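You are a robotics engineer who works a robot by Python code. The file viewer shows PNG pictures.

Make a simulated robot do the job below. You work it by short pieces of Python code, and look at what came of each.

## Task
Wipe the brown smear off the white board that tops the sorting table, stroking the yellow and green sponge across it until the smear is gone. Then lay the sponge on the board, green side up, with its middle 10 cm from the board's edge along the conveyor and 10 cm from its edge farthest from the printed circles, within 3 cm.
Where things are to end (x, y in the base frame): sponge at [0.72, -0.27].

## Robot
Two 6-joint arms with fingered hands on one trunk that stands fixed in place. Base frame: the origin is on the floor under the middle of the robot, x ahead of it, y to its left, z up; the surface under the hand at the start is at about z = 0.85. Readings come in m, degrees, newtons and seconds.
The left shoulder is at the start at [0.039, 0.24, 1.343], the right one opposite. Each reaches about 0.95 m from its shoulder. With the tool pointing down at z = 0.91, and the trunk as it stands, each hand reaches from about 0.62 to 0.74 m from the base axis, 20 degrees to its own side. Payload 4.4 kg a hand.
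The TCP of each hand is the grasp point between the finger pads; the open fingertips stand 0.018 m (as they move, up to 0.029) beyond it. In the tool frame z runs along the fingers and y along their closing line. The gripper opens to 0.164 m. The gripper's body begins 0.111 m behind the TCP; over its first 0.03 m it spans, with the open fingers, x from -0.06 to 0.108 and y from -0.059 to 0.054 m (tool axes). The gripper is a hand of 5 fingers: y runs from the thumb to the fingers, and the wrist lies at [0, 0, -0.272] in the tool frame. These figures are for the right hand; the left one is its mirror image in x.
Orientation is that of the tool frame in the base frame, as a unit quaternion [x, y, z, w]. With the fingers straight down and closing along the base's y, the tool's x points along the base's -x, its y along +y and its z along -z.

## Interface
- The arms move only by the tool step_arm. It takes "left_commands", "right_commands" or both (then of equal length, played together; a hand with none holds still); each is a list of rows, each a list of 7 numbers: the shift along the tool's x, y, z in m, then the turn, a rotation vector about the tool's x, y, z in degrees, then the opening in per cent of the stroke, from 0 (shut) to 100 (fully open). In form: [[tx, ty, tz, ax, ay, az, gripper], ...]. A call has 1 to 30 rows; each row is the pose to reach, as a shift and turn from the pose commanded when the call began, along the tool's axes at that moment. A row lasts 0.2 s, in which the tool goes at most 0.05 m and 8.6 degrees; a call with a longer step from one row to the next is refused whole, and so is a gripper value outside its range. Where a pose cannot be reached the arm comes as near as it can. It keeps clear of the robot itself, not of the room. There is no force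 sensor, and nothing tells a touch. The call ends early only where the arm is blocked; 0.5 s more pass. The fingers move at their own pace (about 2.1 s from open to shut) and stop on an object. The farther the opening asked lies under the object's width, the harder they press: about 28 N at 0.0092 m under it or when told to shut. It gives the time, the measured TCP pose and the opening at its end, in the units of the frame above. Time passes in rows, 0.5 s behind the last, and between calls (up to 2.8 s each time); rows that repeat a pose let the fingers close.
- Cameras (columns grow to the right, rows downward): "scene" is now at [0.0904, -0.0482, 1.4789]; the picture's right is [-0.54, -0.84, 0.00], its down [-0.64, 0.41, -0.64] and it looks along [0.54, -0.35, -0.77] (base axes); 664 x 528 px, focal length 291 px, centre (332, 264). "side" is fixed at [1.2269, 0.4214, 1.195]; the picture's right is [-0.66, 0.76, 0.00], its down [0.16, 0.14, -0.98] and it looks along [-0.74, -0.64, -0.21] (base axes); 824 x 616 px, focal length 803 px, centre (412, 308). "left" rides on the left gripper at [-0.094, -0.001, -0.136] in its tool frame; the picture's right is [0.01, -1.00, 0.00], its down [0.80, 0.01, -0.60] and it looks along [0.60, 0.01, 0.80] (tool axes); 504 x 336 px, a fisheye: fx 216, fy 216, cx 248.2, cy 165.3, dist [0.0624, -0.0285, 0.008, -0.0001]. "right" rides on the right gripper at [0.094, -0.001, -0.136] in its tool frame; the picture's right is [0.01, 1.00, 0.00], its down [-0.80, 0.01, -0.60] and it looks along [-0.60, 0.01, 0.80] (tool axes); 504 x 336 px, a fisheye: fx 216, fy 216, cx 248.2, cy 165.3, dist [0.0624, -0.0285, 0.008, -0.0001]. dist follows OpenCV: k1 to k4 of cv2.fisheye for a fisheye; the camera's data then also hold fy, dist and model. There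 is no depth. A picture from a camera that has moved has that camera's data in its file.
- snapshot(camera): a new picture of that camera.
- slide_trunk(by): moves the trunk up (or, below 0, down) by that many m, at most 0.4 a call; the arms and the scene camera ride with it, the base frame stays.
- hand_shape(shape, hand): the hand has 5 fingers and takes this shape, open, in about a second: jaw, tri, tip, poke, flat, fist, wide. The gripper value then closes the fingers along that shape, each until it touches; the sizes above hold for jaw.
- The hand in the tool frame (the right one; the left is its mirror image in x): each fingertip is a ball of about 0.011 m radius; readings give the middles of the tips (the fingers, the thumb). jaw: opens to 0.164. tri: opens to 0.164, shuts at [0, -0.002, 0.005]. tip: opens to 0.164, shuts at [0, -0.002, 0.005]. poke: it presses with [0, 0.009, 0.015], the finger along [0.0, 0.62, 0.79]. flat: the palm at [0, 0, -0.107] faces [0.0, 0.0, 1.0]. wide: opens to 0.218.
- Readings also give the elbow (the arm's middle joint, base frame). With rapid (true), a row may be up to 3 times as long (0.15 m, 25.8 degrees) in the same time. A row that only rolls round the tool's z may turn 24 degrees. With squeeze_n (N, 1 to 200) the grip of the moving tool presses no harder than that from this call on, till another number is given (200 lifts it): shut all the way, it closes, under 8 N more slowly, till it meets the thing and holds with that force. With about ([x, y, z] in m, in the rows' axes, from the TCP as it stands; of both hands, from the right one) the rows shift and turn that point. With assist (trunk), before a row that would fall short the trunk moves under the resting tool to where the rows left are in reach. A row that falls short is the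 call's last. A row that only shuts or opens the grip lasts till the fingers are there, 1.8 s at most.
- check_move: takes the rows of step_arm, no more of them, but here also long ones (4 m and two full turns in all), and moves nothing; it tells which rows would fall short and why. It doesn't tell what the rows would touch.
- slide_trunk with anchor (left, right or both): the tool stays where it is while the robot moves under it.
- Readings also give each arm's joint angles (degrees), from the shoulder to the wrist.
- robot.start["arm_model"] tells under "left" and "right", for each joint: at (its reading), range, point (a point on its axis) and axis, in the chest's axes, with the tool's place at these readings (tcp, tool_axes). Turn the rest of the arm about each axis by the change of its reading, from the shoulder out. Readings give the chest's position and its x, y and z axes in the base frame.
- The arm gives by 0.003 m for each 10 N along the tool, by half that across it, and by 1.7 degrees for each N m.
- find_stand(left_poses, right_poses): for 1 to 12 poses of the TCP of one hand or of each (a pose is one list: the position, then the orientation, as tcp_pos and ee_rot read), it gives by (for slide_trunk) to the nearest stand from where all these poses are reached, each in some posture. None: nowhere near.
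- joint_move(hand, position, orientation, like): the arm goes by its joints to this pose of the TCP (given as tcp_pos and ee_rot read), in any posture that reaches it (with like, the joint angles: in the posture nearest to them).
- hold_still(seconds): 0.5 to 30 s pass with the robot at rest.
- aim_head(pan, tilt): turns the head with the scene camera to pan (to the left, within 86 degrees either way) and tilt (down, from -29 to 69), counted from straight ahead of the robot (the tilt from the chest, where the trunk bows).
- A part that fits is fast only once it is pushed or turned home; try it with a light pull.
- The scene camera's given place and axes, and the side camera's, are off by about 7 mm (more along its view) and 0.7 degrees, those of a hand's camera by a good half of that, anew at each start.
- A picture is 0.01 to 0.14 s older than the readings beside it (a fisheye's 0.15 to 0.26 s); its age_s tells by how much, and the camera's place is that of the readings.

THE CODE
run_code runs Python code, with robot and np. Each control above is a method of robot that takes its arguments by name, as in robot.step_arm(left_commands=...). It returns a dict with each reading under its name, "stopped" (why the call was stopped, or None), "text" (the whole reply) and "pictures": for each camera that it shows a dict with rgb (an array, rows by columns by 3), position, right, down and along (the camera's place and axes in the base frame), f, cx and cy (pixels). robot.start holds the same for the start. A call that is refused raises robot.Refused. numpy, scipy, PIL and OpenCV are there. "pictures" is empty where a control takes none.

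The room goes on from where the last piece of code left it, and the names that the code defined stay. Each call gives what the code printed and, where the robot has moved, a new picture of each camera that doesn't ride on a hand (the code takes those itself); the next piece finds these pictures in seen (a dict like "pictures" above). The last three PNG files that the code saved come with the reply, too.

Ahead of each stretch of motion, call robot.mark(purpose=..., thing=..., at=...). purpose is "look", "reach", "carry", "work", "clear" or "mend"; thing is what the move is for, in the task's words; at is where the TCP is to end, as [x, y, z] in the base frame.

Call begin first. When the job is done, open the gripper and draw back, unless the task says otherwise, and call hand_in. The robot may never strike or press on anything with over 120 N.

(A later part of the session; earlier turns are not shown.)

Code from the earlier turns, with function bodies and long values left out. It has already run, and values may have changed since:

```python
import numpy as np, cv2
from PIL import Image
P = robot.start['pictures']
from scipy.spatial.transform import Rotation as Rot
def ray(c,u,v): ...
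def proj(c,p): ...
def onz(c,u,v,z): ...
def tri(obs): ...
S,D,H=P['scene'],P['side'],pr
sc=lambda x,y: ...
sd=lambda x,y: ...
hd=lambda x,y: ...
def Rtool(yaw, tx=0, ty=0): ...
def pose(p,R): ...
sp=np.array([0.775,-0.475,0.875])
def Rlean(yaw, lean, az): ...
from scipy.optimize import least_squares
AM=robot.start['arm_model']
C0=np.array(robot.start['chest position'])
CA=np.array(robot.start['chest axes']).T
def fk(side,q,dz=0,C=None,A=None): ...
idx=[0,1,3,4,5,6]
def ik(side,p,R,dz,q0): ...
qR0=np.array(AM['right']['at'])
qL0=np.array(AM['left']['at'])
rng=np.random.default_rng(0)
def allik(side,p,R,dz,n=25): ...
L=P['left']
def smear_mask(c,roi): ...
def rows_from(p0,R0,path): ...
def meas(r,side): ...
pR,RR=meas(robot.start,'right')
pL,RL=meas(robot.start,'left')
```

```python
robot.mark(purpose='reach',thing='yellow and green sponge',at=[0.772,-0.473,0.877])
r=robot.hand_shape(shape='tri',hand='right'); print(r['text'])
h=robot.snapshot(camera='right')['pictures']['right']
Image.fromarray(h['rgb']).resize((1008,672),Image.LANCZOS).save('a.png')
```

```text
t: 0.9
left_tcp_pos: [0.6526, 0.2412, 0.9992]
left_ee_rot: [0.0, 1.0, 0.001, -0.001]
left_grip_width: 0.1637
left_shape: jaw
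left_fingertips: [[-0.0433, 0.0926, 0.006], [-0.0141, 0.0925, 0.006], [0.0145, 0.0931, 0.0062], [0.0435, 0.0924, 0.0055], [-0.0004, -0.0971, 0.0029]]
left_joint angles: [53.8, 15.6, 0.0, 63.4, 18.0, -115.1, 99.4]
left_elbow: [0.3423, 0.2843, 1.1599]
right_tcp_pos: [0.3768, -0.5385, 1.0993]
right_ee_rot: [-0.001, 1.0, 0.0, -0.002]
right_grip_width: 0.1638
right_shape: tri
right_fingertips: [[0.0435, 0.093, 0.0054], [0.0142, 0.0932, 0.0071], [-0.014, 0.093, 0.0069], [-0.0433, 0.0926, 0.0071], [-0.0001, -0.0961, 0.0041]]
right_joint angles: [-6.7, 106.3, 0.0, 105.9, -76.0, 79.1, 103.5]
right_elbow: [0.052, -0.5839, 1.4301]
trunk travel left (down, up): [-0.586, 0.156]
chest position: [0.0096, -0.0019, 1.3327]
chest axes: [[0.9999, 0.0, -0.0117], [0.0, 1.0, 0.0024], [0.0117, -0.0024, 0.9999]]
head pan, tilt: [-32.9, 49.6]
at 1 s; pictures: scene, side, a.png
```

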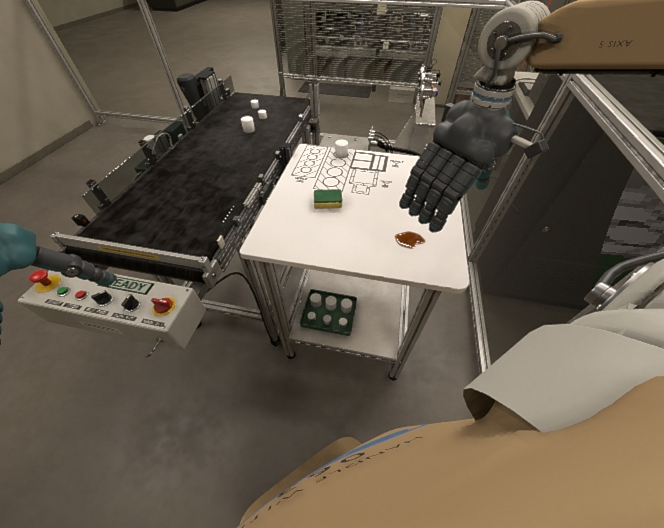

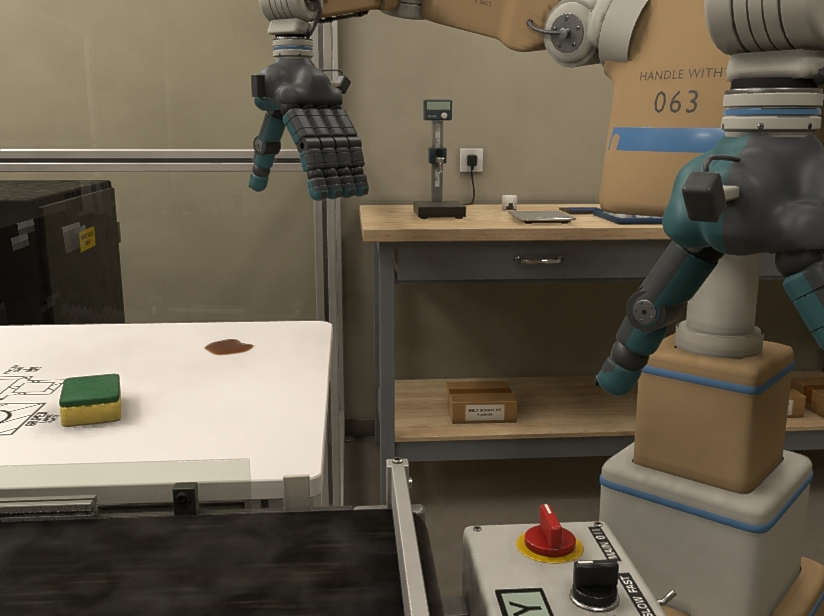

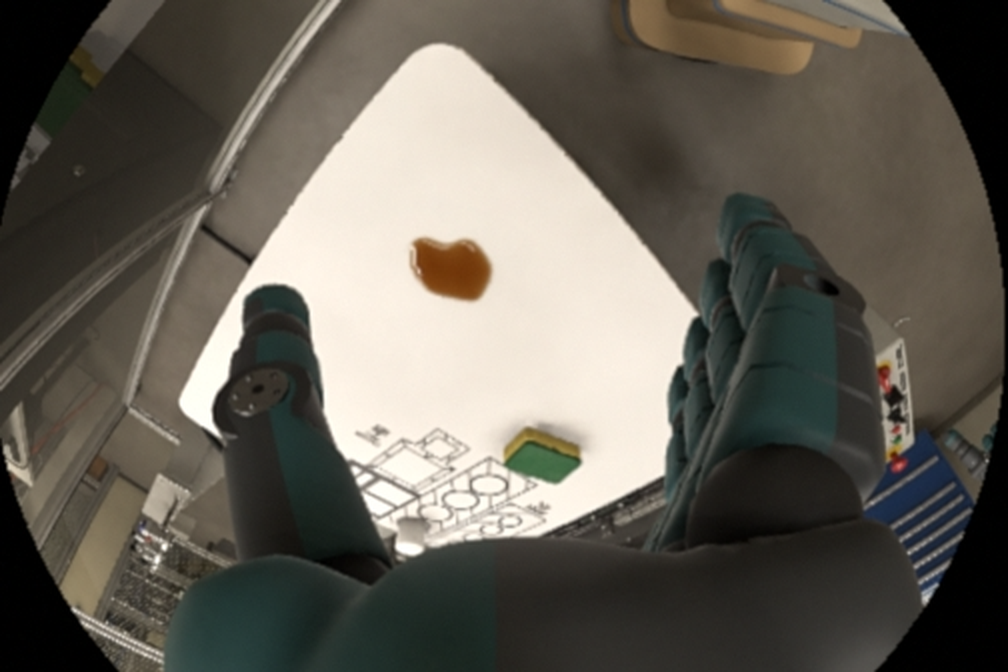

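```python
from scipy.spatial.transform import Slerp
def ease(n):
    t=np.arange(1,n+1)/n
    # trapezoid-like smooth profile
    tt=np.linspace(0,1,401); v=np.minimum(1,np.minimum(tt,1-tt)/0.25); v=np.sin(v*np.pi/2)**2+1e-6
    s=np.cumsum(v); s=(s-s[0])/(s[-1]-s[0]); return np.interp(t,tt,s)
def line(p0,R0,p1,R1,n,g0,g1):
    sl=Slerp([0,1],Rot.concatenate([R0,R1]))
    return [(np.array(p0)+(np.array(p1)-p0)*s,sl(min(1,s)),g0+(g1-g0)*s) for s in ease(n)]
def maxstep(p0,R0,path):
    ps=[p0]+[a[0] for a in path]; Rs=[R0]+[a[1] for a in path]
    return max(np.linalg.norm(ps[i+1]-ps[i]) for i in range(len(path))),max(np.degrees((Rs[i].inv()*Rs[i+1]).magnitude()) for i in range(len(path)))
pR,RR=meas(r,'right'); pL,RL=meas(r,'left')
DZ=-0.19
Rg=Rlean(59.3,19.5,-20)
pre=np.array([0.762,-0.468,0.877+0.07-DZ])
N=13
pathR=line(pR,RR,pre,Rg,N,100,78)
qL1=np.array([42,34,0,112,30,-104,112.])
p00,R00,_=fk('left',qL0)
pathL=[]
for s in ease(N):
    q=qL0+(qL1-qL0)*s; q[5]=qL0[5]+(qL1[5]-qL0[5])*min(1,s**0.7)
    p,R,_=fk('left',q); pathL.append((p+(pL-p00),R*R00.inv()*RL,100))
print(pathL[-1][0],pathL[-1][1].apply([0,0,1]),maxstep(pL,RL,pathL),maxstep(pR,RR,pathR))
print(np.array([a[0] for a in pathL]))
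rowsR=rows_from(pR,RR,pathR); rowsL=rows_from(pL,RL,pathL)
print(robot.check_move(left_commands=rowsL,right_commands=rowsR)['text'])
```

```text
[0.6586 0.2945 1.2084] [ 0.7094 -0.0043 -0.7048] (np.float64(0.025027094169556206), np.float64(5.143202227747806)) (np.float64(0.04034961958761706), np.float64(3.7399041901601158))
[[0.6549 0.2419 1.0006]
 [0.6626 0.2469 1.0091]
 [0.6732 0.2564 1.0264]
 [0.6818 0.2667 1.0475]
 [0.6871 0.276  1.0695]
 [0.6896 0.2838 1.0921]
 [0.6894 0.29   1.1148]
 [0.6864 0.2944 1.1375]
 [0.681  0.2969 1.1597]
 [0.6731 0.2973 1.1811]
 [0.6645 0.296  1.1986]
 [0.6595 0.2947 1.2071]
 [0.6586 0.2945 1.2084]]
every row is in reach
left fingertips at the last pose, as now bent (base frame): [[0.692, 0.389, 1.236], [0.672, 0.389, 1.215], [0.652, 0.389, 1.195], [0.632, 0.389, 1.175], [0.659, 0.199, 1.208]]
right fingertips at the last pose, as now bent (base frame): [[0.769, -0.368, 1.127], [0.793, -0.382, 1.137], [0.815, -0.396, 1.146], [0.839, -0.41, 1.156], [0.708, -0.552, 1.132]]
at 1 s; pictures: scene, side
```

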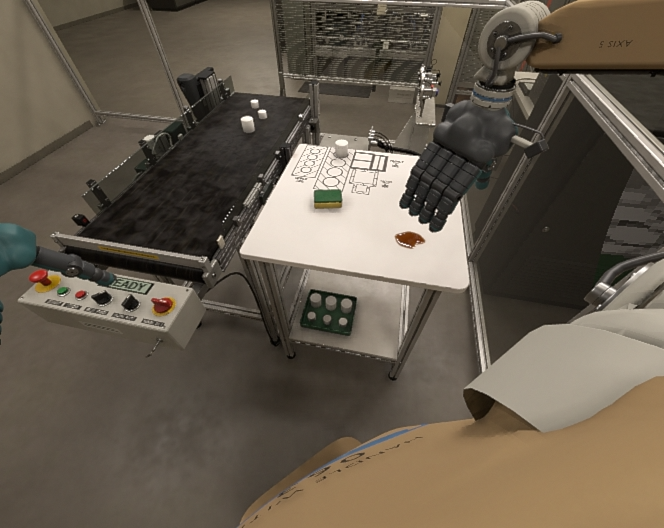

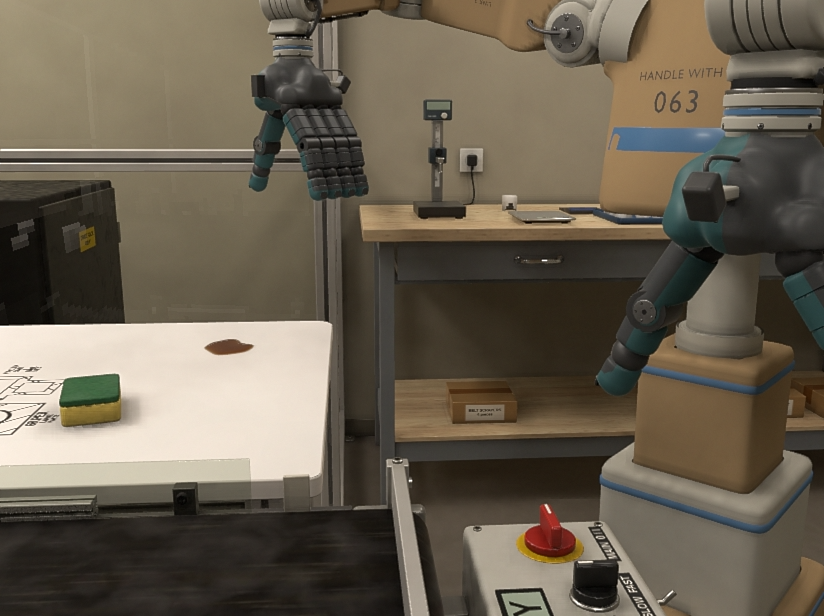

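```python
robot.mark(purpose='reach',thing='yellow and green sponge',at=[float(a) for a in pre])
r=robot.step_arm(left_commands=rowsL,right_commands=rowsR); print(r['text'], r['stopped'])
H1=robot.snapshot(camera='right')['pictures']['right']; r1=r
print({a:b for a,b in H1.items() if a!='rgb'})
Image.fromarray(H1['rgb']).resize((1512,1008),Image.LANCZOS).save('a.png')
```

```text
t: 4.6
left_tcp_pos: [0.6581, 0.296, 1.2088]
left_ee_rot: [0.004, 0.923, -0.002, 0.385]
left_grip_width: 0.1637
left_shape: jaw
left_fingertips: [[-0.0433, 0.0926, 0.006], [-0.0141, 0.0925, 0.006], [0.0145, 0.0931, 0.0062], [0.0435, 0.0924, 0.0055], [-0.0004, -0.0971, 0.0029]]
left_joint angles: [41.8, 34.4, 0.0, 113.0, 30.5, -104.5, 112.5]
left_elbow: [0.2829, 0.4107, 1.1467]
right_tcp_pos: [0.7572, -0.4697, 1.14]
right_ee_rot: [0.26, 0.95, -0.013, 0.17]
right_grip_width: 0.1289
right_shape: tri
right_fingertips: [[0.0429, 0.0754, 0.0074], [0.0137, 0.0748, 0.0081], [-0.0148, 0.0749, 0.0064], [-0.0431, 0.0753, 0.0069], [0.0004, -0.0783, 0.0038]]
right_joint angles: [67.5, 37.3, 0.0, 43.9, -157.3, 95.9, 111.7]
right_elbow: [0.3607, -0.383, 1.2868]
left joints allow a turn about the tool's z of: [280.0, -60.0]
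right joints allow a turn about the tool's z of: [60.0, -280.0]
trunk travel left (down, up): [-0.586, 0.156]
chest position: [0.0124, -0.0011, 1.3323]
chest axes: [[0.9999, 0.0, -0.0136], [0.0, 1.0, 0.0005], [0.0136, -0.0005, 0.9999]]
head pan, tilt: [-32.9, 49.6] None
{'position': array([ 0.6385, -0.4113,  1.2368]), 'right': array([0.4894, 0.8699, 0.0606]), 'down': array([ 0.4596, -0.3164,  0.8298]), 'along': array([ 0.7411, -0.3783, -0.5547]), 'f': 216.0, 'cx': 248.2, 'cy': 165.3, 'fy': 216.0, 'dist': array([ 0.0624, -0.0285,  0.008 , -0.0001]), 'model': 'fisheye', 'age_s': 0.217}
at 5 s; pictures: scene, side, a.png
```

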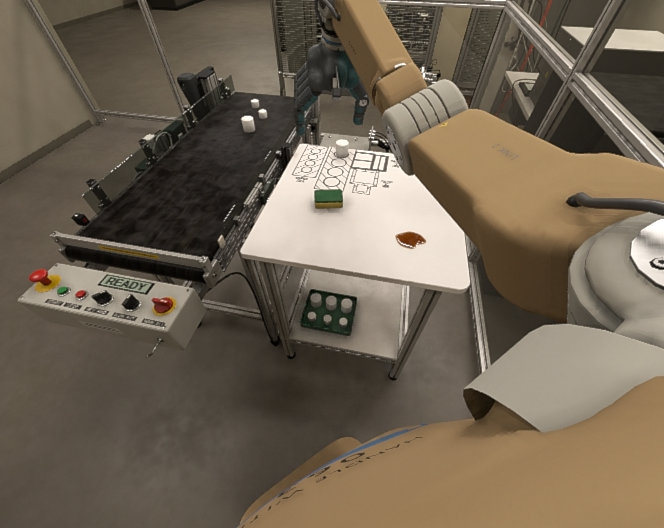

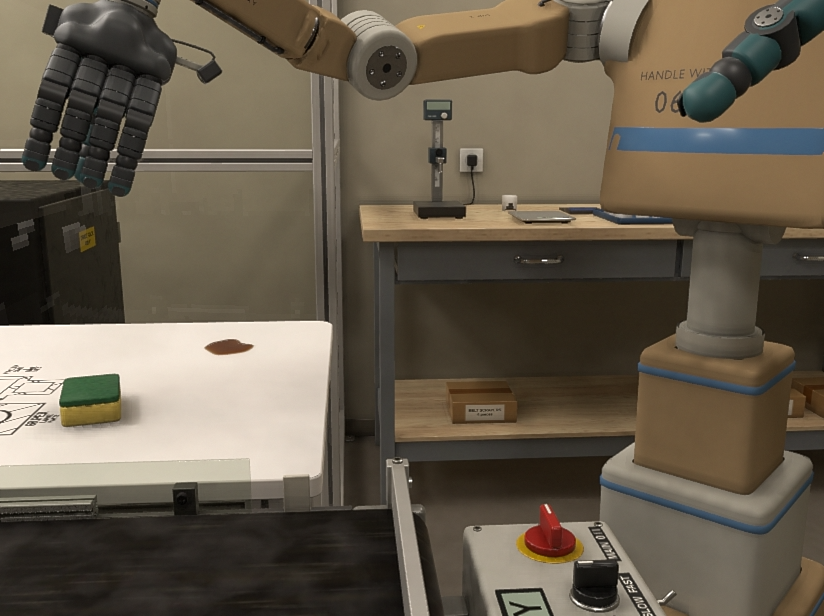

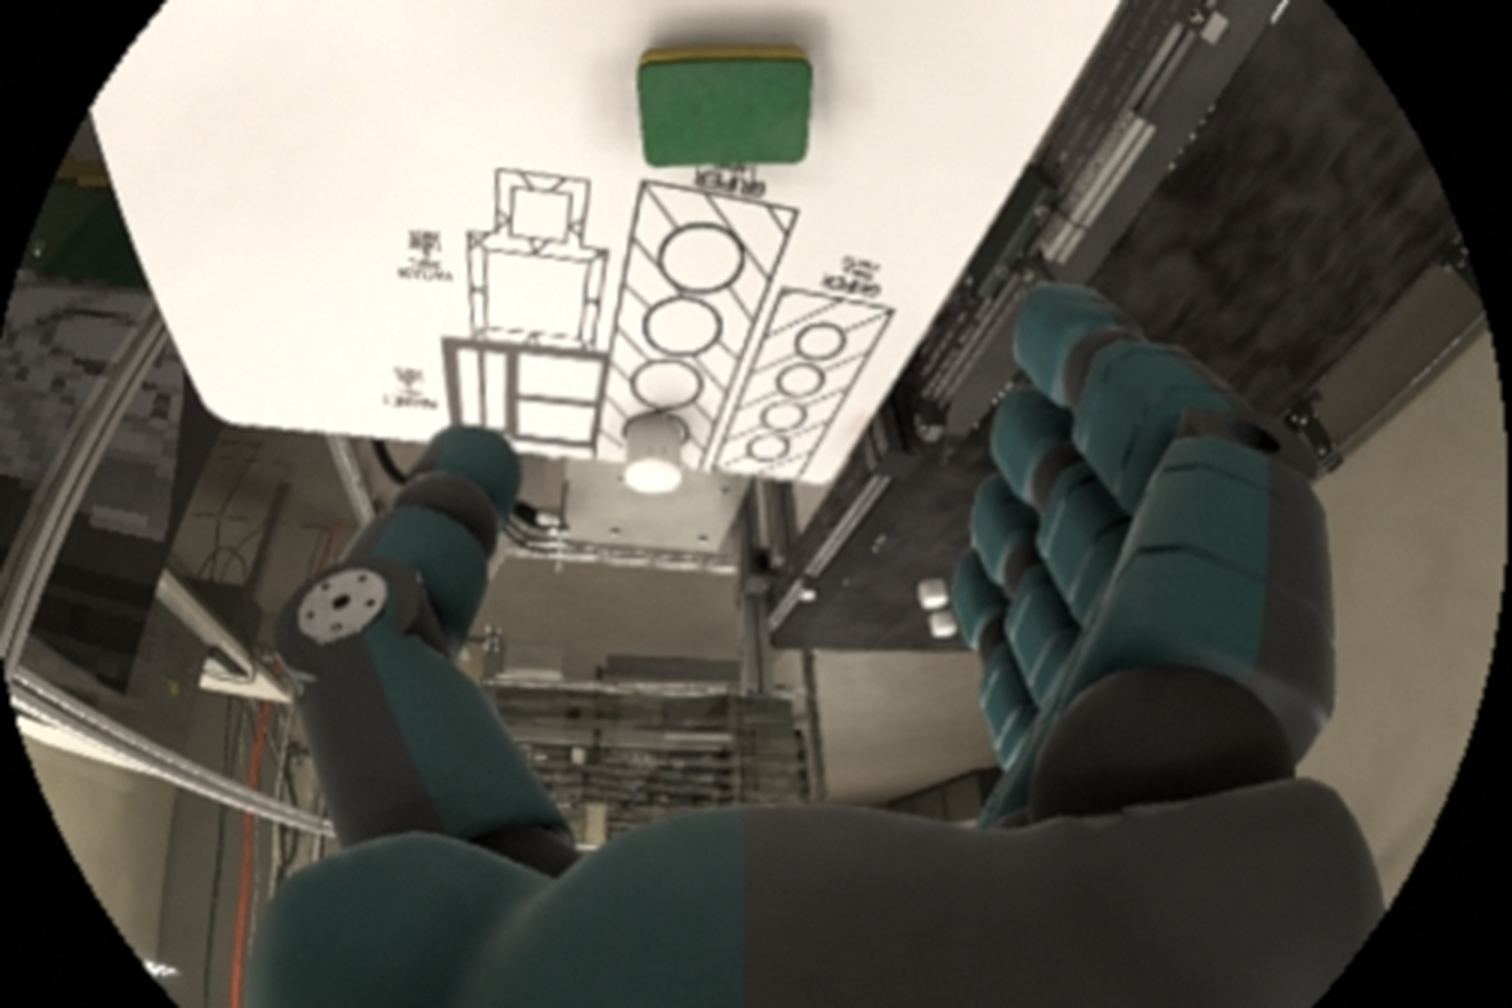

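```python
robot.mark(purpose='reach',thing='yellow and green sponge',at=[0.757,-0.470,0.95])
r=robot.slide_trunk(by=DZ); print(r['text'], r['stopped'])
H2=robot.snapshot(camera='right')['pictures']['right']; r2=r
print({a:b for a,b in H2.items() if a!='rgb'})
Image.fromarray(H2['rgb']).resize((1512,1008),Image.LANCZOS).save('a.png')
```

```text
t: 7.6
left_tcp_pos: [0.6563, 0.2947, 1.0206]
left_ee_rot: [0.003, 0.923, -0.001, 0.386]
left_grip_width: 0.1637
left_shape: jaw
left_fingertips: [[-0.0433, 0.0926, 0.006], [-0.0141, 0.0925, 0.006], [0.0145, 0.0931, 0.0062], [0.0435, 0.0924, 0.0055], [-0.0004, -0.0971, 0.0029]]
left_joint angles: [43.5, 37.3, 0.0, 115.9, 32.7, -105.3, 115.2]
left_elbow: [0.2886, 0.4264, 0.9616]
right_tcp_pos: [0.7561, -0.47, 0.9522]
right_ee_rot: [0.26, 0.95, -0.012, 0.171]
right_grip_width: 0.1289
right_shape: tri
right_fingertips: [[0.0429, 0.0754, 0.0074], [0.0137, 0.0748, 0.0081], [-0.0148, 0.0749, 0.0064], [-0.0431, 0.0753, 0.0069], [0.0004, -0.0783, 0.0038]]
right_joint angles: [66.8, 39.2, 0.0, 50.9, -155.1, 99.2, 113.7]
right_elbow: [0.3645, -0.3938, 1.0827]
trunk travel left (down, up): [-0.396, 0.346]
chest position: [0.0235, -0.0, 1.1428]
chest axes: [[0.9979, 0.0, -0.0648], [0.0, 1.0, 0.0005], [0.0648, -0.0005, 0.9979]]
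head pan, tilt: [-32.9, 49.6] None
{'position': array([ 0.638 , -0.4104,  1.0482]), 'right': array([0.4902, 0.8695, 0.0616]), 'down': array([ 0.4578, -0.317 ,  0.8305]), 'along': array([ 0.7417, -0.3789, -0.5535]), 'f': 216.0, 'cx': 248.2, 'cy': 165.3, 'fy': 216.0, 'dist': array([ 0.0624, -0.0285,  0.008 , -0.0001]), 'model': 'fisheye', 'age_s': 0.202}
at 8 s; pictures: scene, side, a.png
```

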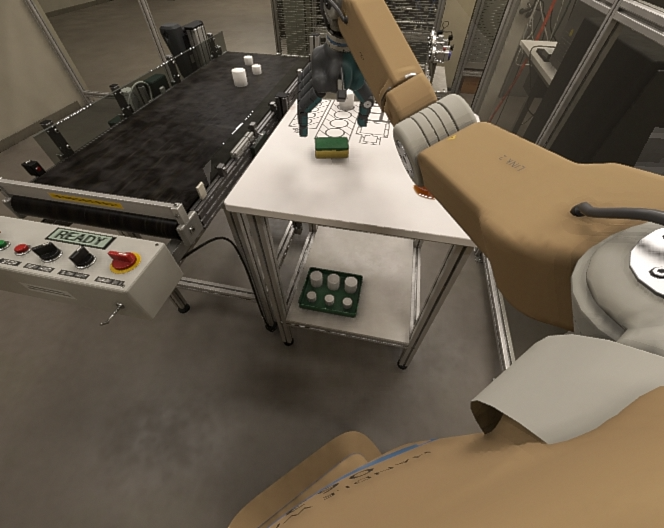

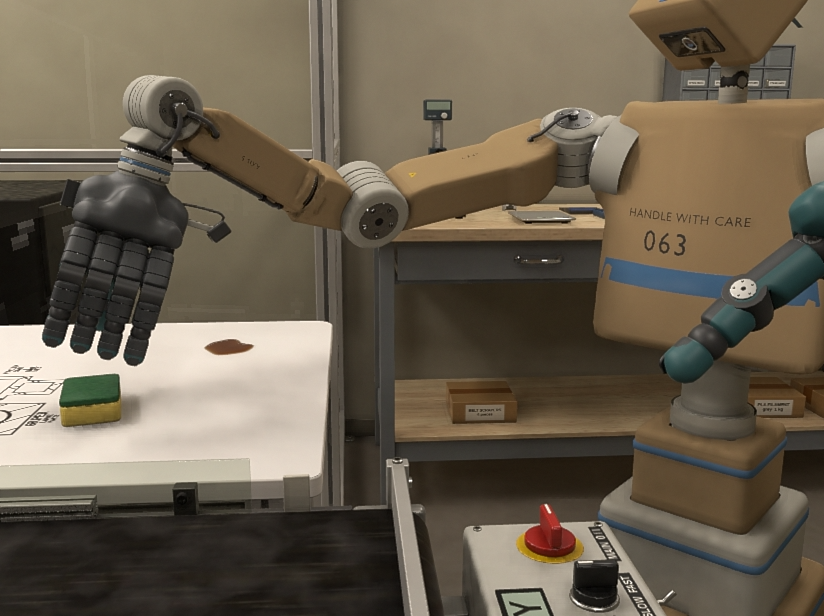

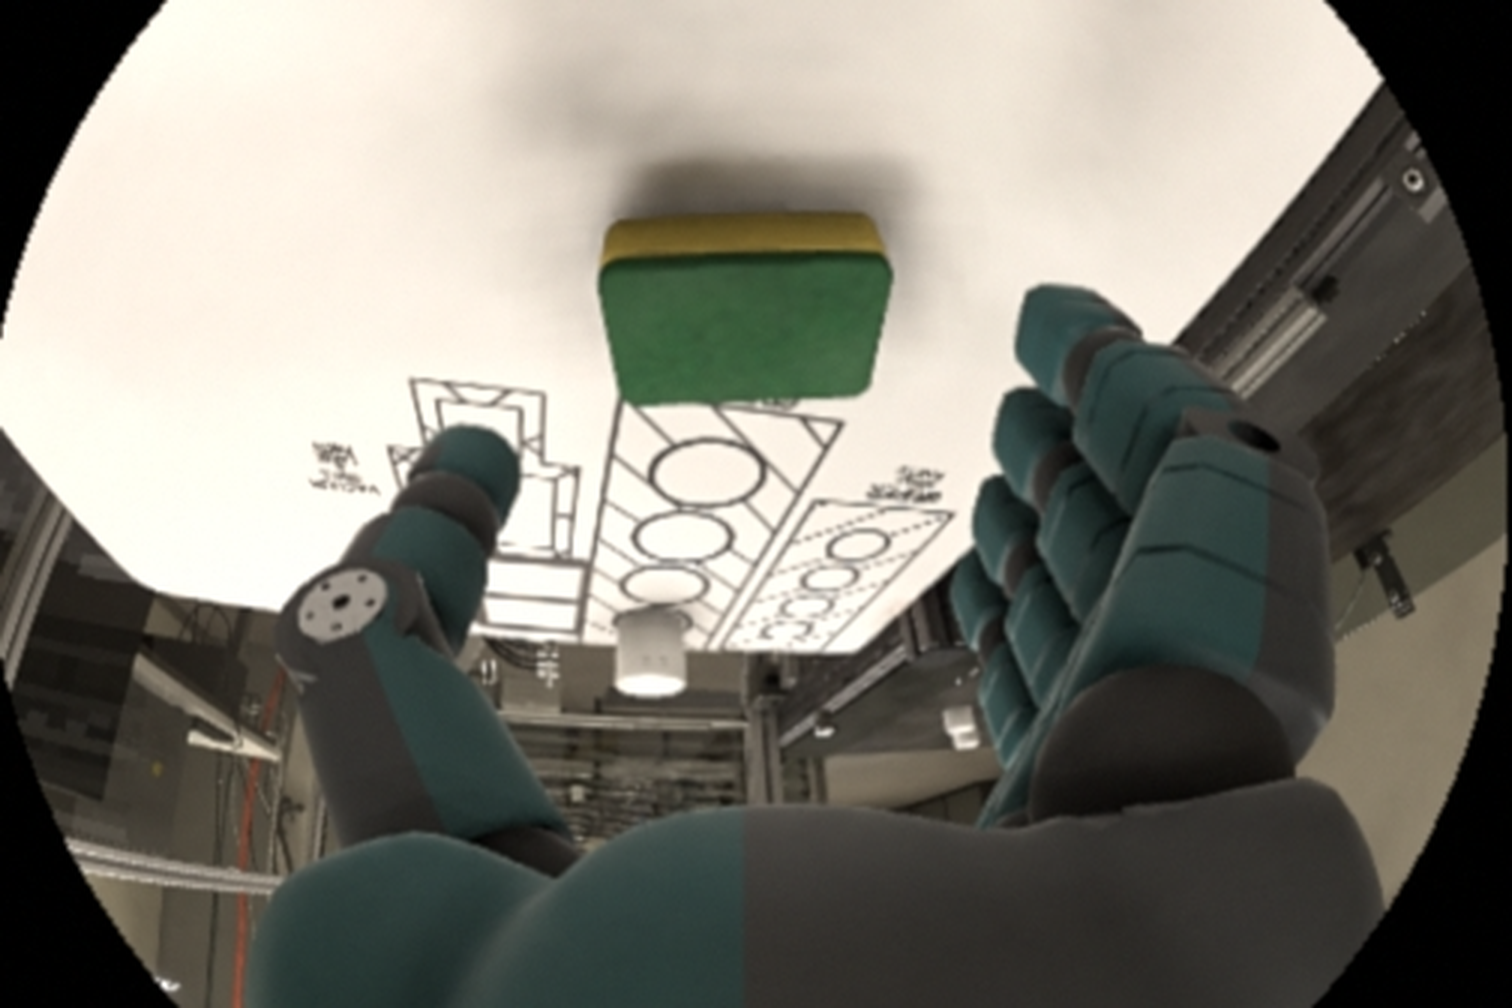

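```python
D2=seen['side']; S2=seen['scene']
h1=lambda x,y:(H1,x/3-.5,y/3-.5); h2=lambda x,y:(H2,x/3-.5,y/3-.5); h0=lambda x,y:(H,230+x/12-.5,190+y/12-.5)
F={'F1':[h1(798,209),h2(843,421),h0(465,625),sc(468,342),sd(47,578)],
   'F2':[h1(643,181),h0(178,462),sd(180,453)],
   'F3':[h1(893,311),h2(953,513),h0(520,835),sc(358,272)],
   'F4':[h1(782,288),h2(815,501),h0(305,735),sc(478,285)],
   'F5':[h1(497,169),h2(411,378),sc(745,373)],
   'F6':[h1(590,179),h2(545,393),h0(58,408),sc(660,364)],
   'C1':[h1(702,258),h2(708,472),h0(175,625),sc(555,310)],
   'sm':[sc(950,598),sd(915,228),hd(451,267)]}
for k,o in F.items():
    oo=[a for a in o if a[0].get('model')=='fisheye']
    if len(oo)>1: print(k,*tri(oo))
Image.fromarray(D2['rgb'][290:440,20:180]).resize((1280,1200),Image.BICUBIC).save('a.png')
Image.fromarray(H2['rgb'][55:150,185:315]).resize((1300,950),Image.BICUBIC).save('b.png')
Image.fromarray(H1['rgb'][5:70,200:285]).resize((1275,975),Image.BICUBIC).save('c.png')
pR,RR=meas(r2,'right')
for lean in (10,12,13,14,15,16,17):
    R=Rlean(59.3,lean,-20)
    print(lean,robot.check_move(right_commands=rows_from(pR,RR,[([0.772,-0.473,0.875],R,78)]))['text'].split('\n')[0])
```

```text
F1 [ 0.8659 -0.4724  0.8558] [array([ 0.4, -1. ]), array([ 0.6, -0.1]), array([-0.8,  0.4])]
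F2 [ 0.7956 -0.5468  0.8545] [array([ 0.6, -0.9]), array([-0.6,  0.4])]
F3 [ 0.9845 -0.4474  0.8544] [array([ 0.5, -1.2]), array([ 0.8, -0. ]), array([-1. ,  0.5])]
F4 [ 0.9199 -0.512   0.8565] [array([ 0.4, -0.8]), array([0.2, 0.1]), array([-0.6,  0.3])]
F5 [ 0.7356 -0.6217  0.8502] [array([0., 0.]), array([-0.,  0.])]
F6 [ 0.7757 -0.5747  0.8541] [array([ 0.4, -0.6]), array([-0. , -0.6]), array([-0.5,  0.5])]
C1 [ 0.8676 -0.5478  0.8542] [array([ 0.4, -1. ]), array([0.3, 0.3]), array([-0.7,  0.3])]
10 right hand would fall short: row 1 (row 1: joint 4 at its end (1 is at the shoulder); short by 0.026 m and 3.0 degrees; no clear posture reaches the last pose from here; it does with the tool turned by [7.0, -29.0, 3.0] degrees about the base axes; with assist the robot looks for a place from which the rows are in reach)
12 right hand would fall short: row 1 (row 1: the arm is stretched; short by 0.017 m and 2.0 degrees; the last pose is in reach with the trunk moved by -0.1 m; with assist the robot looks for a place from which the rows are in reach)
13 right hand would fall short: row 1 (row 1: the arm is stretched; short by 0.01 m and 1.0 degrees; the last pose is in reach with the trunk moved by -0.05 m; with assist the robot looks for a place from which the rows are in reach)
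14 right hand would fall short: row 1 (row 1: the arm is stretched; short by 0.004 m and 0.0 degrees; the last pose is in reach with the trunk moved by -0.05 m; with assist the robot looks for a place from which the rows are in reach)
15 every row is in reach
16 every row is in reach
17 every row is in reach
at 8 s; pictures: scene, side, a.png, b.png, c.png
```

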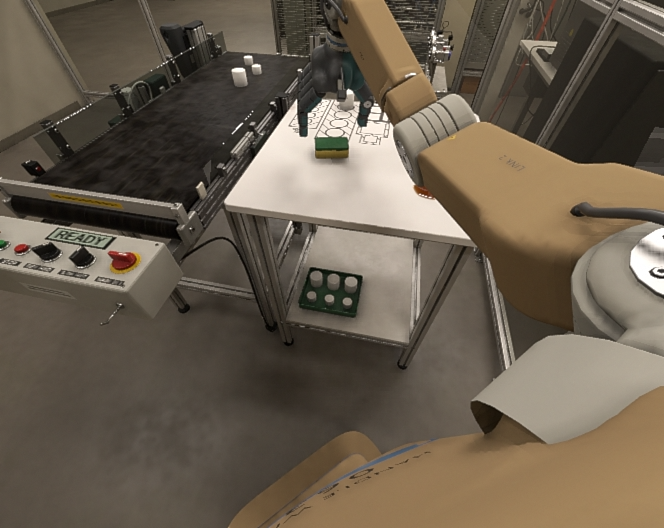

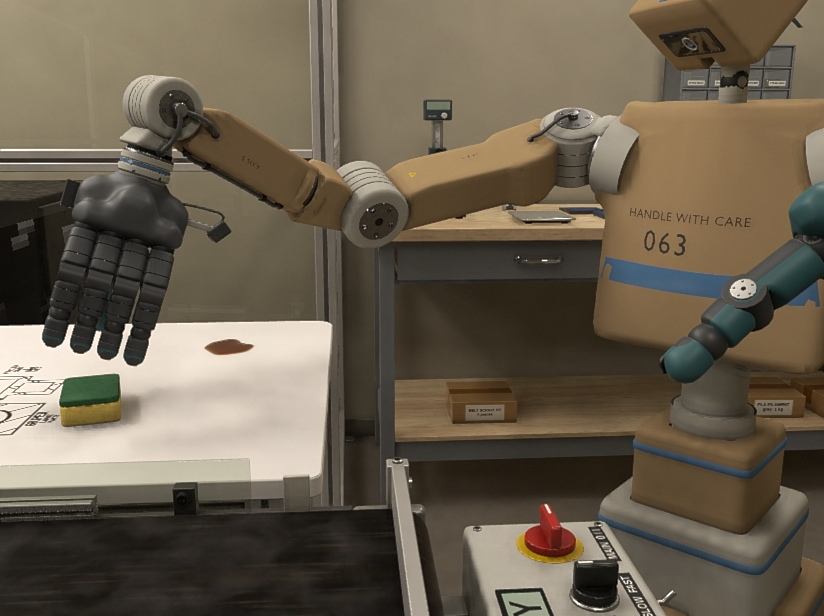

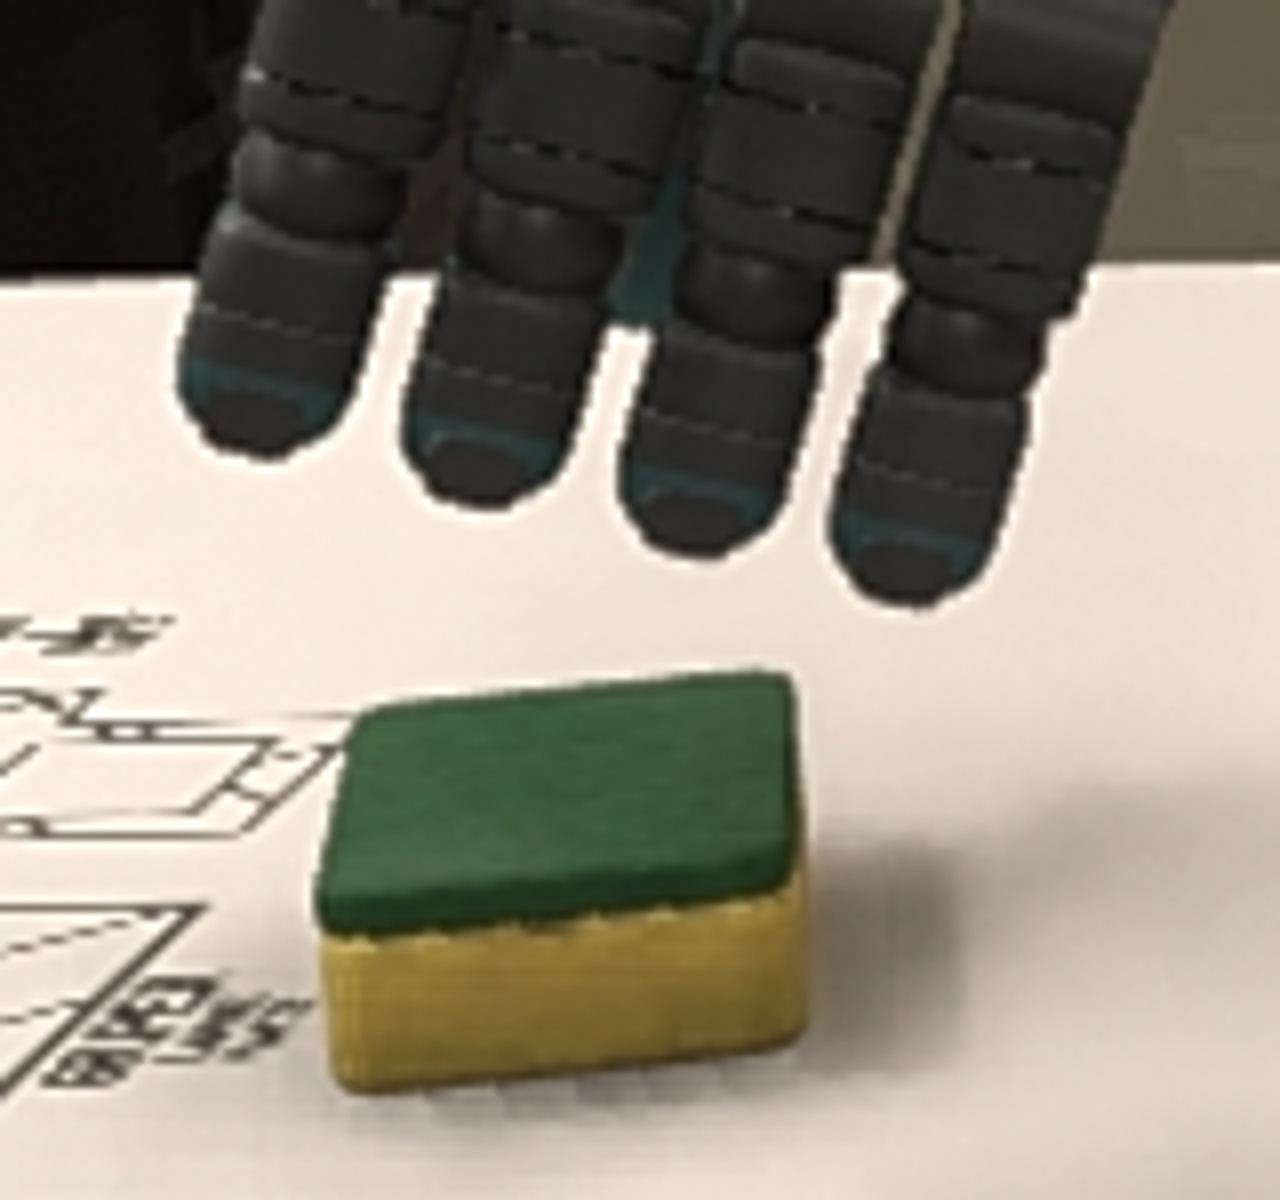

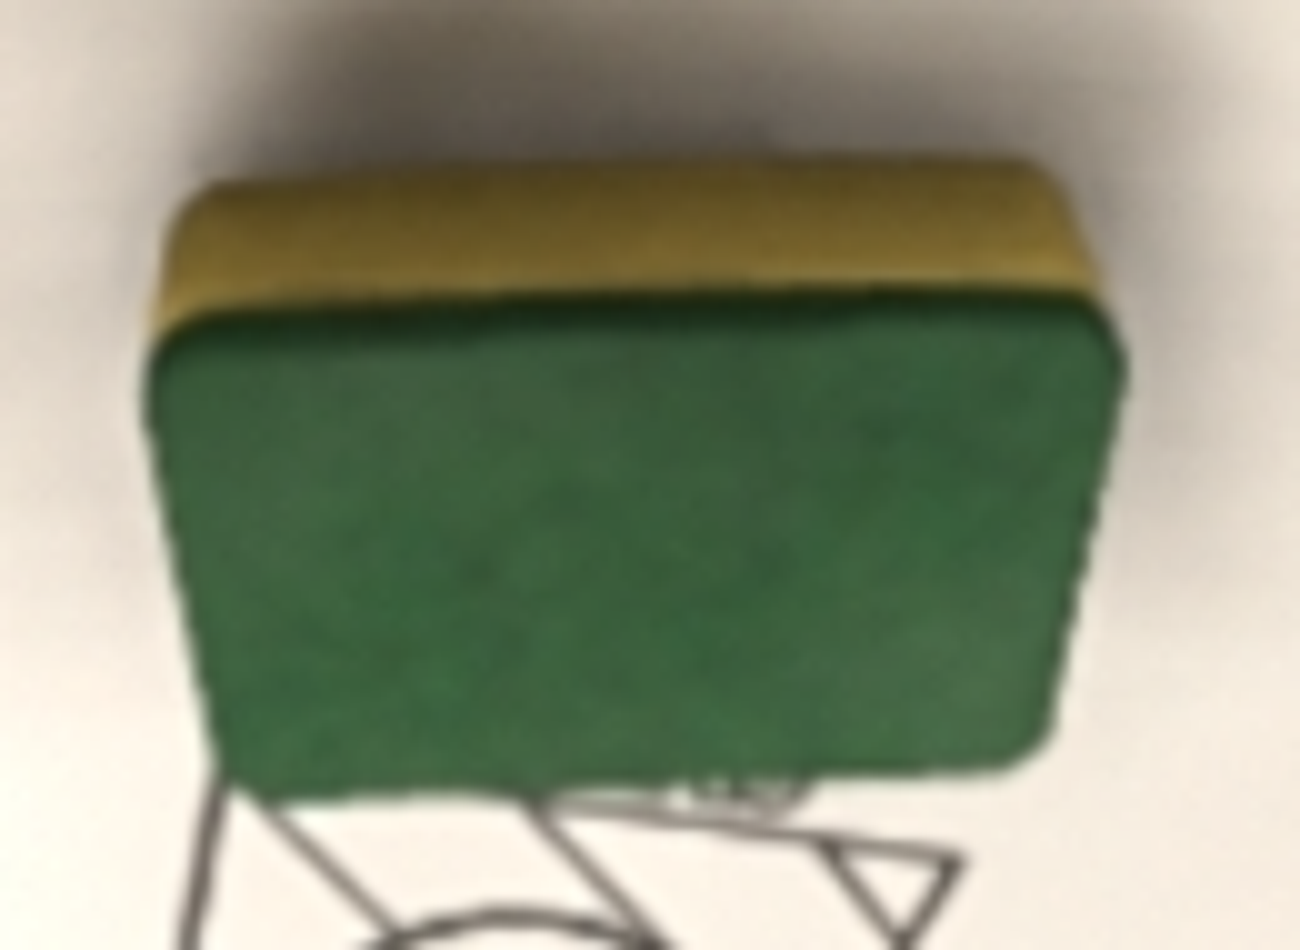

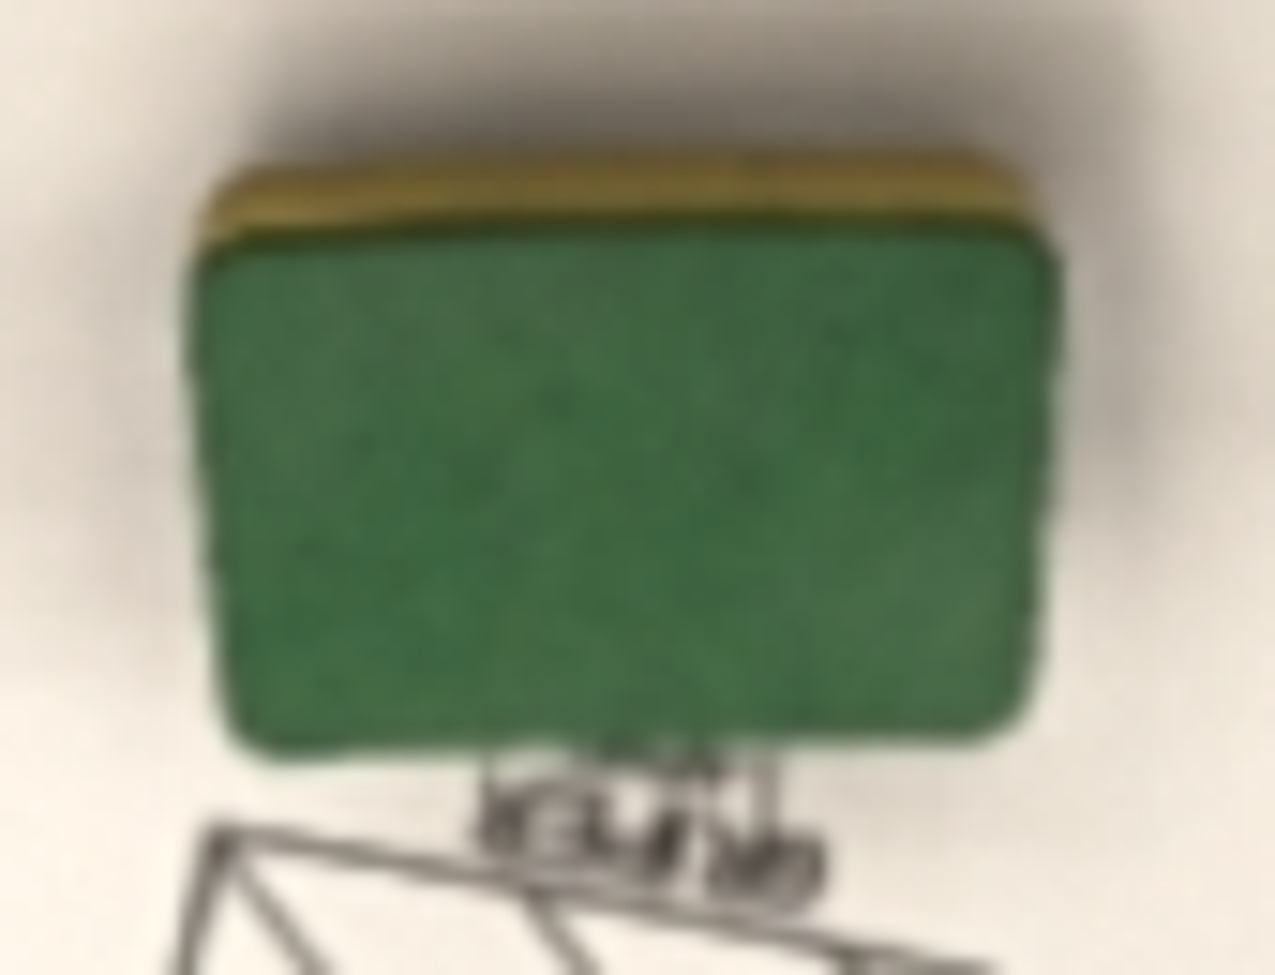

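```python
def tips(r):
    p,R=meas(r,'right'); return p+R.apply(np.array(r['right_fingertips']))
def adj(c,e):
    B=np.c_[c['right'],c['down'],c['along']]; B2=B@Rot.from_rotvec(e[3:]).as_matrix()
    o=dict(c); o['position']=c['position']+B@e[:3]; o['right'],o['down'],o['along']=B2.T; return o
kind=lambda c: 0 if c.get('model')=='fisheye' else (1 if c['f']>700 else 2)
d2=lambda x,y:(D,20+x/8-.5,290+y/8-.5); hb=lambda x,y:(H2,185+x/10-.5,55+y/10-.5); hc=lambda x,y:(H1,200+x/15-.5,5+y/15-.5)
T2=tips(r2)
known=[(T2[3],d2(268,372)),(T2[2],d2(490,422)),(T2[1],d2(705,470)),(T2[0],d2(915,520))]
T1=tips(r1); known+=[(T1[3],(D,34,160)),(T1[2],(D,63,168)),(T1[1],(D,91,177)),(T1[0],(D,119,186))]
T0=tips(robot.start); known+=[(T0[4],(D,258,182))]
spo=[((-1,-1,1),[hb(140,355),hc(183,255),d2(792,665),sc(611,405)]),((-1,1,1),[hb(1135,325),hc(1065,235),d2(800,860),sc(470,406)]),
     ((1,1,1),[hb(1045,768),hc(1030,742),d2(313,905),sc(469,350)]),((1,-1,1),[hb(225,808),hc(225,765),d2(355,710),sc(609,347)]),
     ((-1,1,0),[d2(808,1040),hb(1058,152)]),((1,1,0),[d2(333,1095)]),((-1,-1,0),[hb(180,185)])]
names=list(F)
def spc(s,zt,k):
    a=np.radians(s[2]); l=np.array([np.cos(a),np.sin(a),0]); w=np.array([np.sin(a),-np.cos(a),0])
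    return np.array([s[0],s[1],zt])+k[0]*w*s[4]/2+k[1]*l*s[3]/2+np.array([0,0,k[2]*s[5]])
def res(x):
    E=x[:18].reshape(3,6); zt=x[18]; s=x[19:25]; XY=x[25:].reshape(-1,2); out=[]
    sg=[0.7,1.0,0.7]
    def add(p,o,w=1):
        c,u,v=o; k=kind(c); out.extend((proj(adj(c,E[k]),p)-(u,v))/sg[k]*w)
    for n,xy in zip(names,XY):
        for o in F[n]: add([xy[0],xy[1],zt],o,0.4 if n=='sm' else 1)
    for p,o in known: add(p,o,0.6)
    for k,os in spo:
        for o in os: add(spc(s,zt,k),o,0.7)
    for k,(a,b) in enumerate(((0.003,0.3),(0.006,0.55),(0.006,0.55))):
        out.extend(E[k,:3]/a); out.extend(E[k,3:]/np.radians(b))
    return np.array(out)
x0=np.r_[np.zeros(18),0.85,0.775,-0.475,59.3,0.092,0.064,0.035,np.array([onz(*F[n][0],0.85)[:2] for n in names]).ravel()]
sol=least_squares(res,x0,x_scale='jac'); x=sol.x
cov=np.linalg.inv(sol.jac.T@sol.jac); sdv=np.sqrt(np.diag(cov))
E=x[:18].reshape(3,6); print(E[:,:3],np.degrees(E[:,3:])); print('zt',x[18],sdv[18],'sponge',x[19:25],sdv[19:25],'smear',x[-2:]); print(np.sqrt(np.mean(sol.fun**2)),np.round(sol.fun,1))
```

```text
[[ 0.0002 -0.003  -0.0027]
 [ 0.0024  0.0039  0.0099]
 [ 0.0001 -0.0007  0.0018]] [[ 0.02   -0.1098  0.3145]
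 [-0.6183  0.3939  0.1428]
 [-0.0925  0.1453 -0.0721]]
zt 0.8505829659932729 0.0014040138358525538 sponge [ 0.7716 -0.4734 60.0258  0.093   0.0633  0.0305] [0.0014 0.0022 0.4072 0.0008 0.0008 0.0008] smear [ 0.4863 -0.5852]
0.4185622024367855 [ 0.1  0.5  0.2  0.1 -0.5 -0.1 -0.1 -0.1  0.4 -0.2  0.2  0.3 -0.1 -0.
  0.2 -0.4  0.1 -0.3  0.4  0.2 -0.6  0.3  0.4  0.3  0.2  0.4 -0.1 -0.2
 -0.4 -0.3 -0.3  0.6 -0.1 -0.2 -0.   0.3 -0.2  0.2 -0.2  0.4 -0.1 -0.4
  0.3 -0.  -0.2 -0.5 -0.  -0.4  0.2  0.5  0.1 -0.2  0.5 -0.1 -0.2  0.2
  0.2 -0.2 -0.2  0.2  0.3 -0.4  0.  -0.7 -0.3  0.3  0.2 -0.1  0.1 -0.
  0.1  0.1  0.1  0.8  0.4  0.1 -0.6  0.3  0.  -0.1  0.   0.  -0.3  0.3
  0.3 -0.4 -0.2 -0.4 -0.  -0.1 -1.1 -0.8  0.1  0.3 -0.7  0.1 -0.1 -0.1
  0.1 -0.4  0.1 -0.2  0.6 -0.3  0.5  0.1  0.1 -0.  -0.6 -0.4 -0.3  0.8
  0.9  0.   0.2  0.7 -1.1 -0.5  0.1 -1.  -0.9  0.1 -0.4  1.   0.4  0.7
  1.7 -1.1  0.7  0.3  0.  -0.1  0.3 -0.2  0.3 -0.1]
at 8 s; pictures: none, as the robot has not moved
```

```python
ZT=0.8506; SC=np.array([0.7716,-0.4734,ZT]); 
def axes(yaw):
    a=np.radians(yaw); return np.array([np.sin(a),-np.cos(a),0]),np.array([np.cos(a),np.sin(a),0])
W,Lg=axes(60)
TG=np.array([[0.043,0.057,0.007],[0.014,0.057,0.007],[-0.014,0.057,0.007],[-0.043,0.057,0.007],[0,-0.060,0.0035]])
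for off in (0,-0.005,-0.008):
  for lean in (13,14,15):
    R=Rlean(60,lean,-16); p=SC+W*off+[0,0,0.028]
    t=p+R.apply(TG)-SC
    print(off,lean,robot.check_move(right_commands=rows_from(pR,RR,[(p,R,78)]))['text'].split('\n')[0][:90],'w',t@W,'h',t[:,2])
dzc=np.array(r2['chest position']); Ac=np.array(r2['chest axes']).T
def ik2(p,R,q0,side='right'):
    lo=np.array([AM[side]['range'][i][0] for i in idx]);hi=np.array([AM[side]['range'][i][1] for i in idx])
    def full(x):
        q=np.zeros(7);q[idx]=x;return q
    def f(x):
        pp,RR_,_=fk(side,full(x),0,dzc,Ac); return np.r_[pp-p,0.2*(RR_*R.inv()).as_rotvec()]
    s=least_squares(f,np.clip(np.array(q0,float)[idx],lo+1e-3,hi-1e-3),bounds=(lo,hi))
    return full(s.x),np.linalg.norm(s.fun)
q2=np.array(r2['right_joint angles']); print(fk('right',q2,0,dzc,Ac)[0],pR)
for yaw in (45,60,75,90):
    R=Rlean(yaw,14.5,yaw-76)
    for nm,p in (('place',[0.72,-0.27,0.879]),('place up',[0.72,-0.27,0.93]),('place up back',[0.68,-0.28,0.97]),('near',np.array([0.486,-0.585,0.879])-0.08*axes(yaw)[0]),('far',np.array([0.486,-0.585,0.879])+0.08*axes(yaw)[0])):
        q,e=ik2(np.array(p),R,q2); print(yaw,nm,np.round(q),round(e,4),fk('right',q,0,dzc,Ac)[2][3])
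```

```text
0 13 right hand would fall short: row 1 (row 1: the arm is stretched; short by 0.01 m and 1.0 d w [-0.0408 -0.0125  0.0148  0.0431  0.0011] h [0.0149 0.0212 0.0273 0.0337 0.0213]
0 14 every row is in reach w [-0.0406 -0.0124  0.0149  0.043   0.0012] h [0.0145 0.0213 0.0278 0.0346 0.0211]
0 15 every row is in reach w [-0.0403 -0.0122  0.0149  0.0429  0.0014] h [0.014  0.0213 0.0283 0.0356 0.0209]
-0.005 13 right hand would fall short: row 1 (row 1: the arm is stretched; short by 0.003 m and 0.0  w [-0.0458 -0.0175  0.0098  0.0381 -0.0039] h [0.0149 0.0212 0.0273 0.0337 0.0213]
-0.005 14 every row is in reach w [-0.0456 -0.0174  0.0099  0.038  -0.0038] h [0.0145 0.0213 0.0278 0.0346 0.0211]
-0.005 15 every row is in reach w [-0.0453 -0.0172  0.0099  0.0379 -0.0036] h [0.014  0.0213 0.0283 0.0356 0.0209]
-0.008 13 every row is in reach w [-0.0488 -0.0205  0.0068  0.0351 -0.0069] h [0.0149 0.0212 0.0273 0.0337 0.0213]
-0.008 14 every row is in reach w [-0.0486 -0.0204  0.0069  0.035  -0.0068] h [0.0145 0.0213 0.0278 0.0346 0.0211]
-0.008 15 every row is in reach w [-0.0483 -0.0202  0.0069  0.0349 -0.0066] h [0.014  0.0213 0.0283 0.0356 0.0209]
[ 0.7498 -0.4666  0.9576] [ 0.7561 -0.47    0.9522]
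45 place [  61.   20.    0.   65. -164.  110.  142.] 0.0134 [ 0.3695 -0.2966  1.0003]
45 place up [  65.   21.    0.   65. -164.  114.  143.] 0.0098 [ 0.382  -0.2947  1.0279]
45 place up back [  60.   26.    0.   78. -158.  115.  145.] 0.0421 [ 0.3661 -0.3285  1.0096]
45 near [ -6. 102.   0. 114. -95.  68. 161.] 0.0 [ 0.0649 -0.5856  1.2147]
45 far [  29.   68.    0.   77. -121.   96.  129.] 0.0 [ 0.1742 -0.555   1.0485]
60 place [  60.   20.    0.   67. -164.  109.  128.] 0.0018 [ 0.3658 -0.2978  0.9934]
60 place up [  64.   21.    0.   67. -163.  113.  128.] 0.0 [ 0.379  -0.2978  1.0218]
60 place up back [  59.   28.    0.   81. -152.  115.  132.] 0.0337 [ 0.3598 -0.3434  1.0065]
60 near [-14. 111.   0. 109. -84.  58. 139.] 0.0144 [ 0.0723 -0.5723  1.2595]
60 far [  30.   67.    0.   75. -119.   95.  114.] 0.0 [ 0.1811 -0.5514  1.0462]
75 place [  59.   22.    0.   68. -159.  108.  114.] 0.0 [ 0.363  -0.3086  0.9925]
75 place up [  63.   23.    0.   68. -158.  112.  115.] 0.0 [ 0.376  -0.3105  1.0211]
75 place up back [  59.   29.    0.   81. -147.  115.  119.] 0.0258 [ 0.3572 -0.3538  1.0092]
75 near [-16. 111.   0. 102. -75.  58. 114.] 0.0232 [ 0.072  -0.5726  1.2587]
75 far [  31.   66.    0.   74. -116.   96.  100.] 0.0 [ 0.1875 -0.5479  1.044 ]
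90 place [  59.   23.    0.   67. -154.  107.   99.] 0.0 [ 0.3622 -0.3194  0.9963]
90 place up [  63.   25.    0.   67. -152.  111.  100.] 0.0 [ 0.3748 -0.3212  1.0248]
90 place up back [  59.   31.    0.   80. -143.  115.  106.] 0.0194 [ 0.3569 -0.3612  1.015 ]
90 near [-18. 111.   0.  95. -65.  58.  86.] 0.0227 [ 0.0716 -0.5729  1.2576]
90 far [  32.   66.    0.   74. -114.   97.   86.] 0.0 [ 0.193  -0.5447  1.0419]
at 8 s; pictures: scene, side
```

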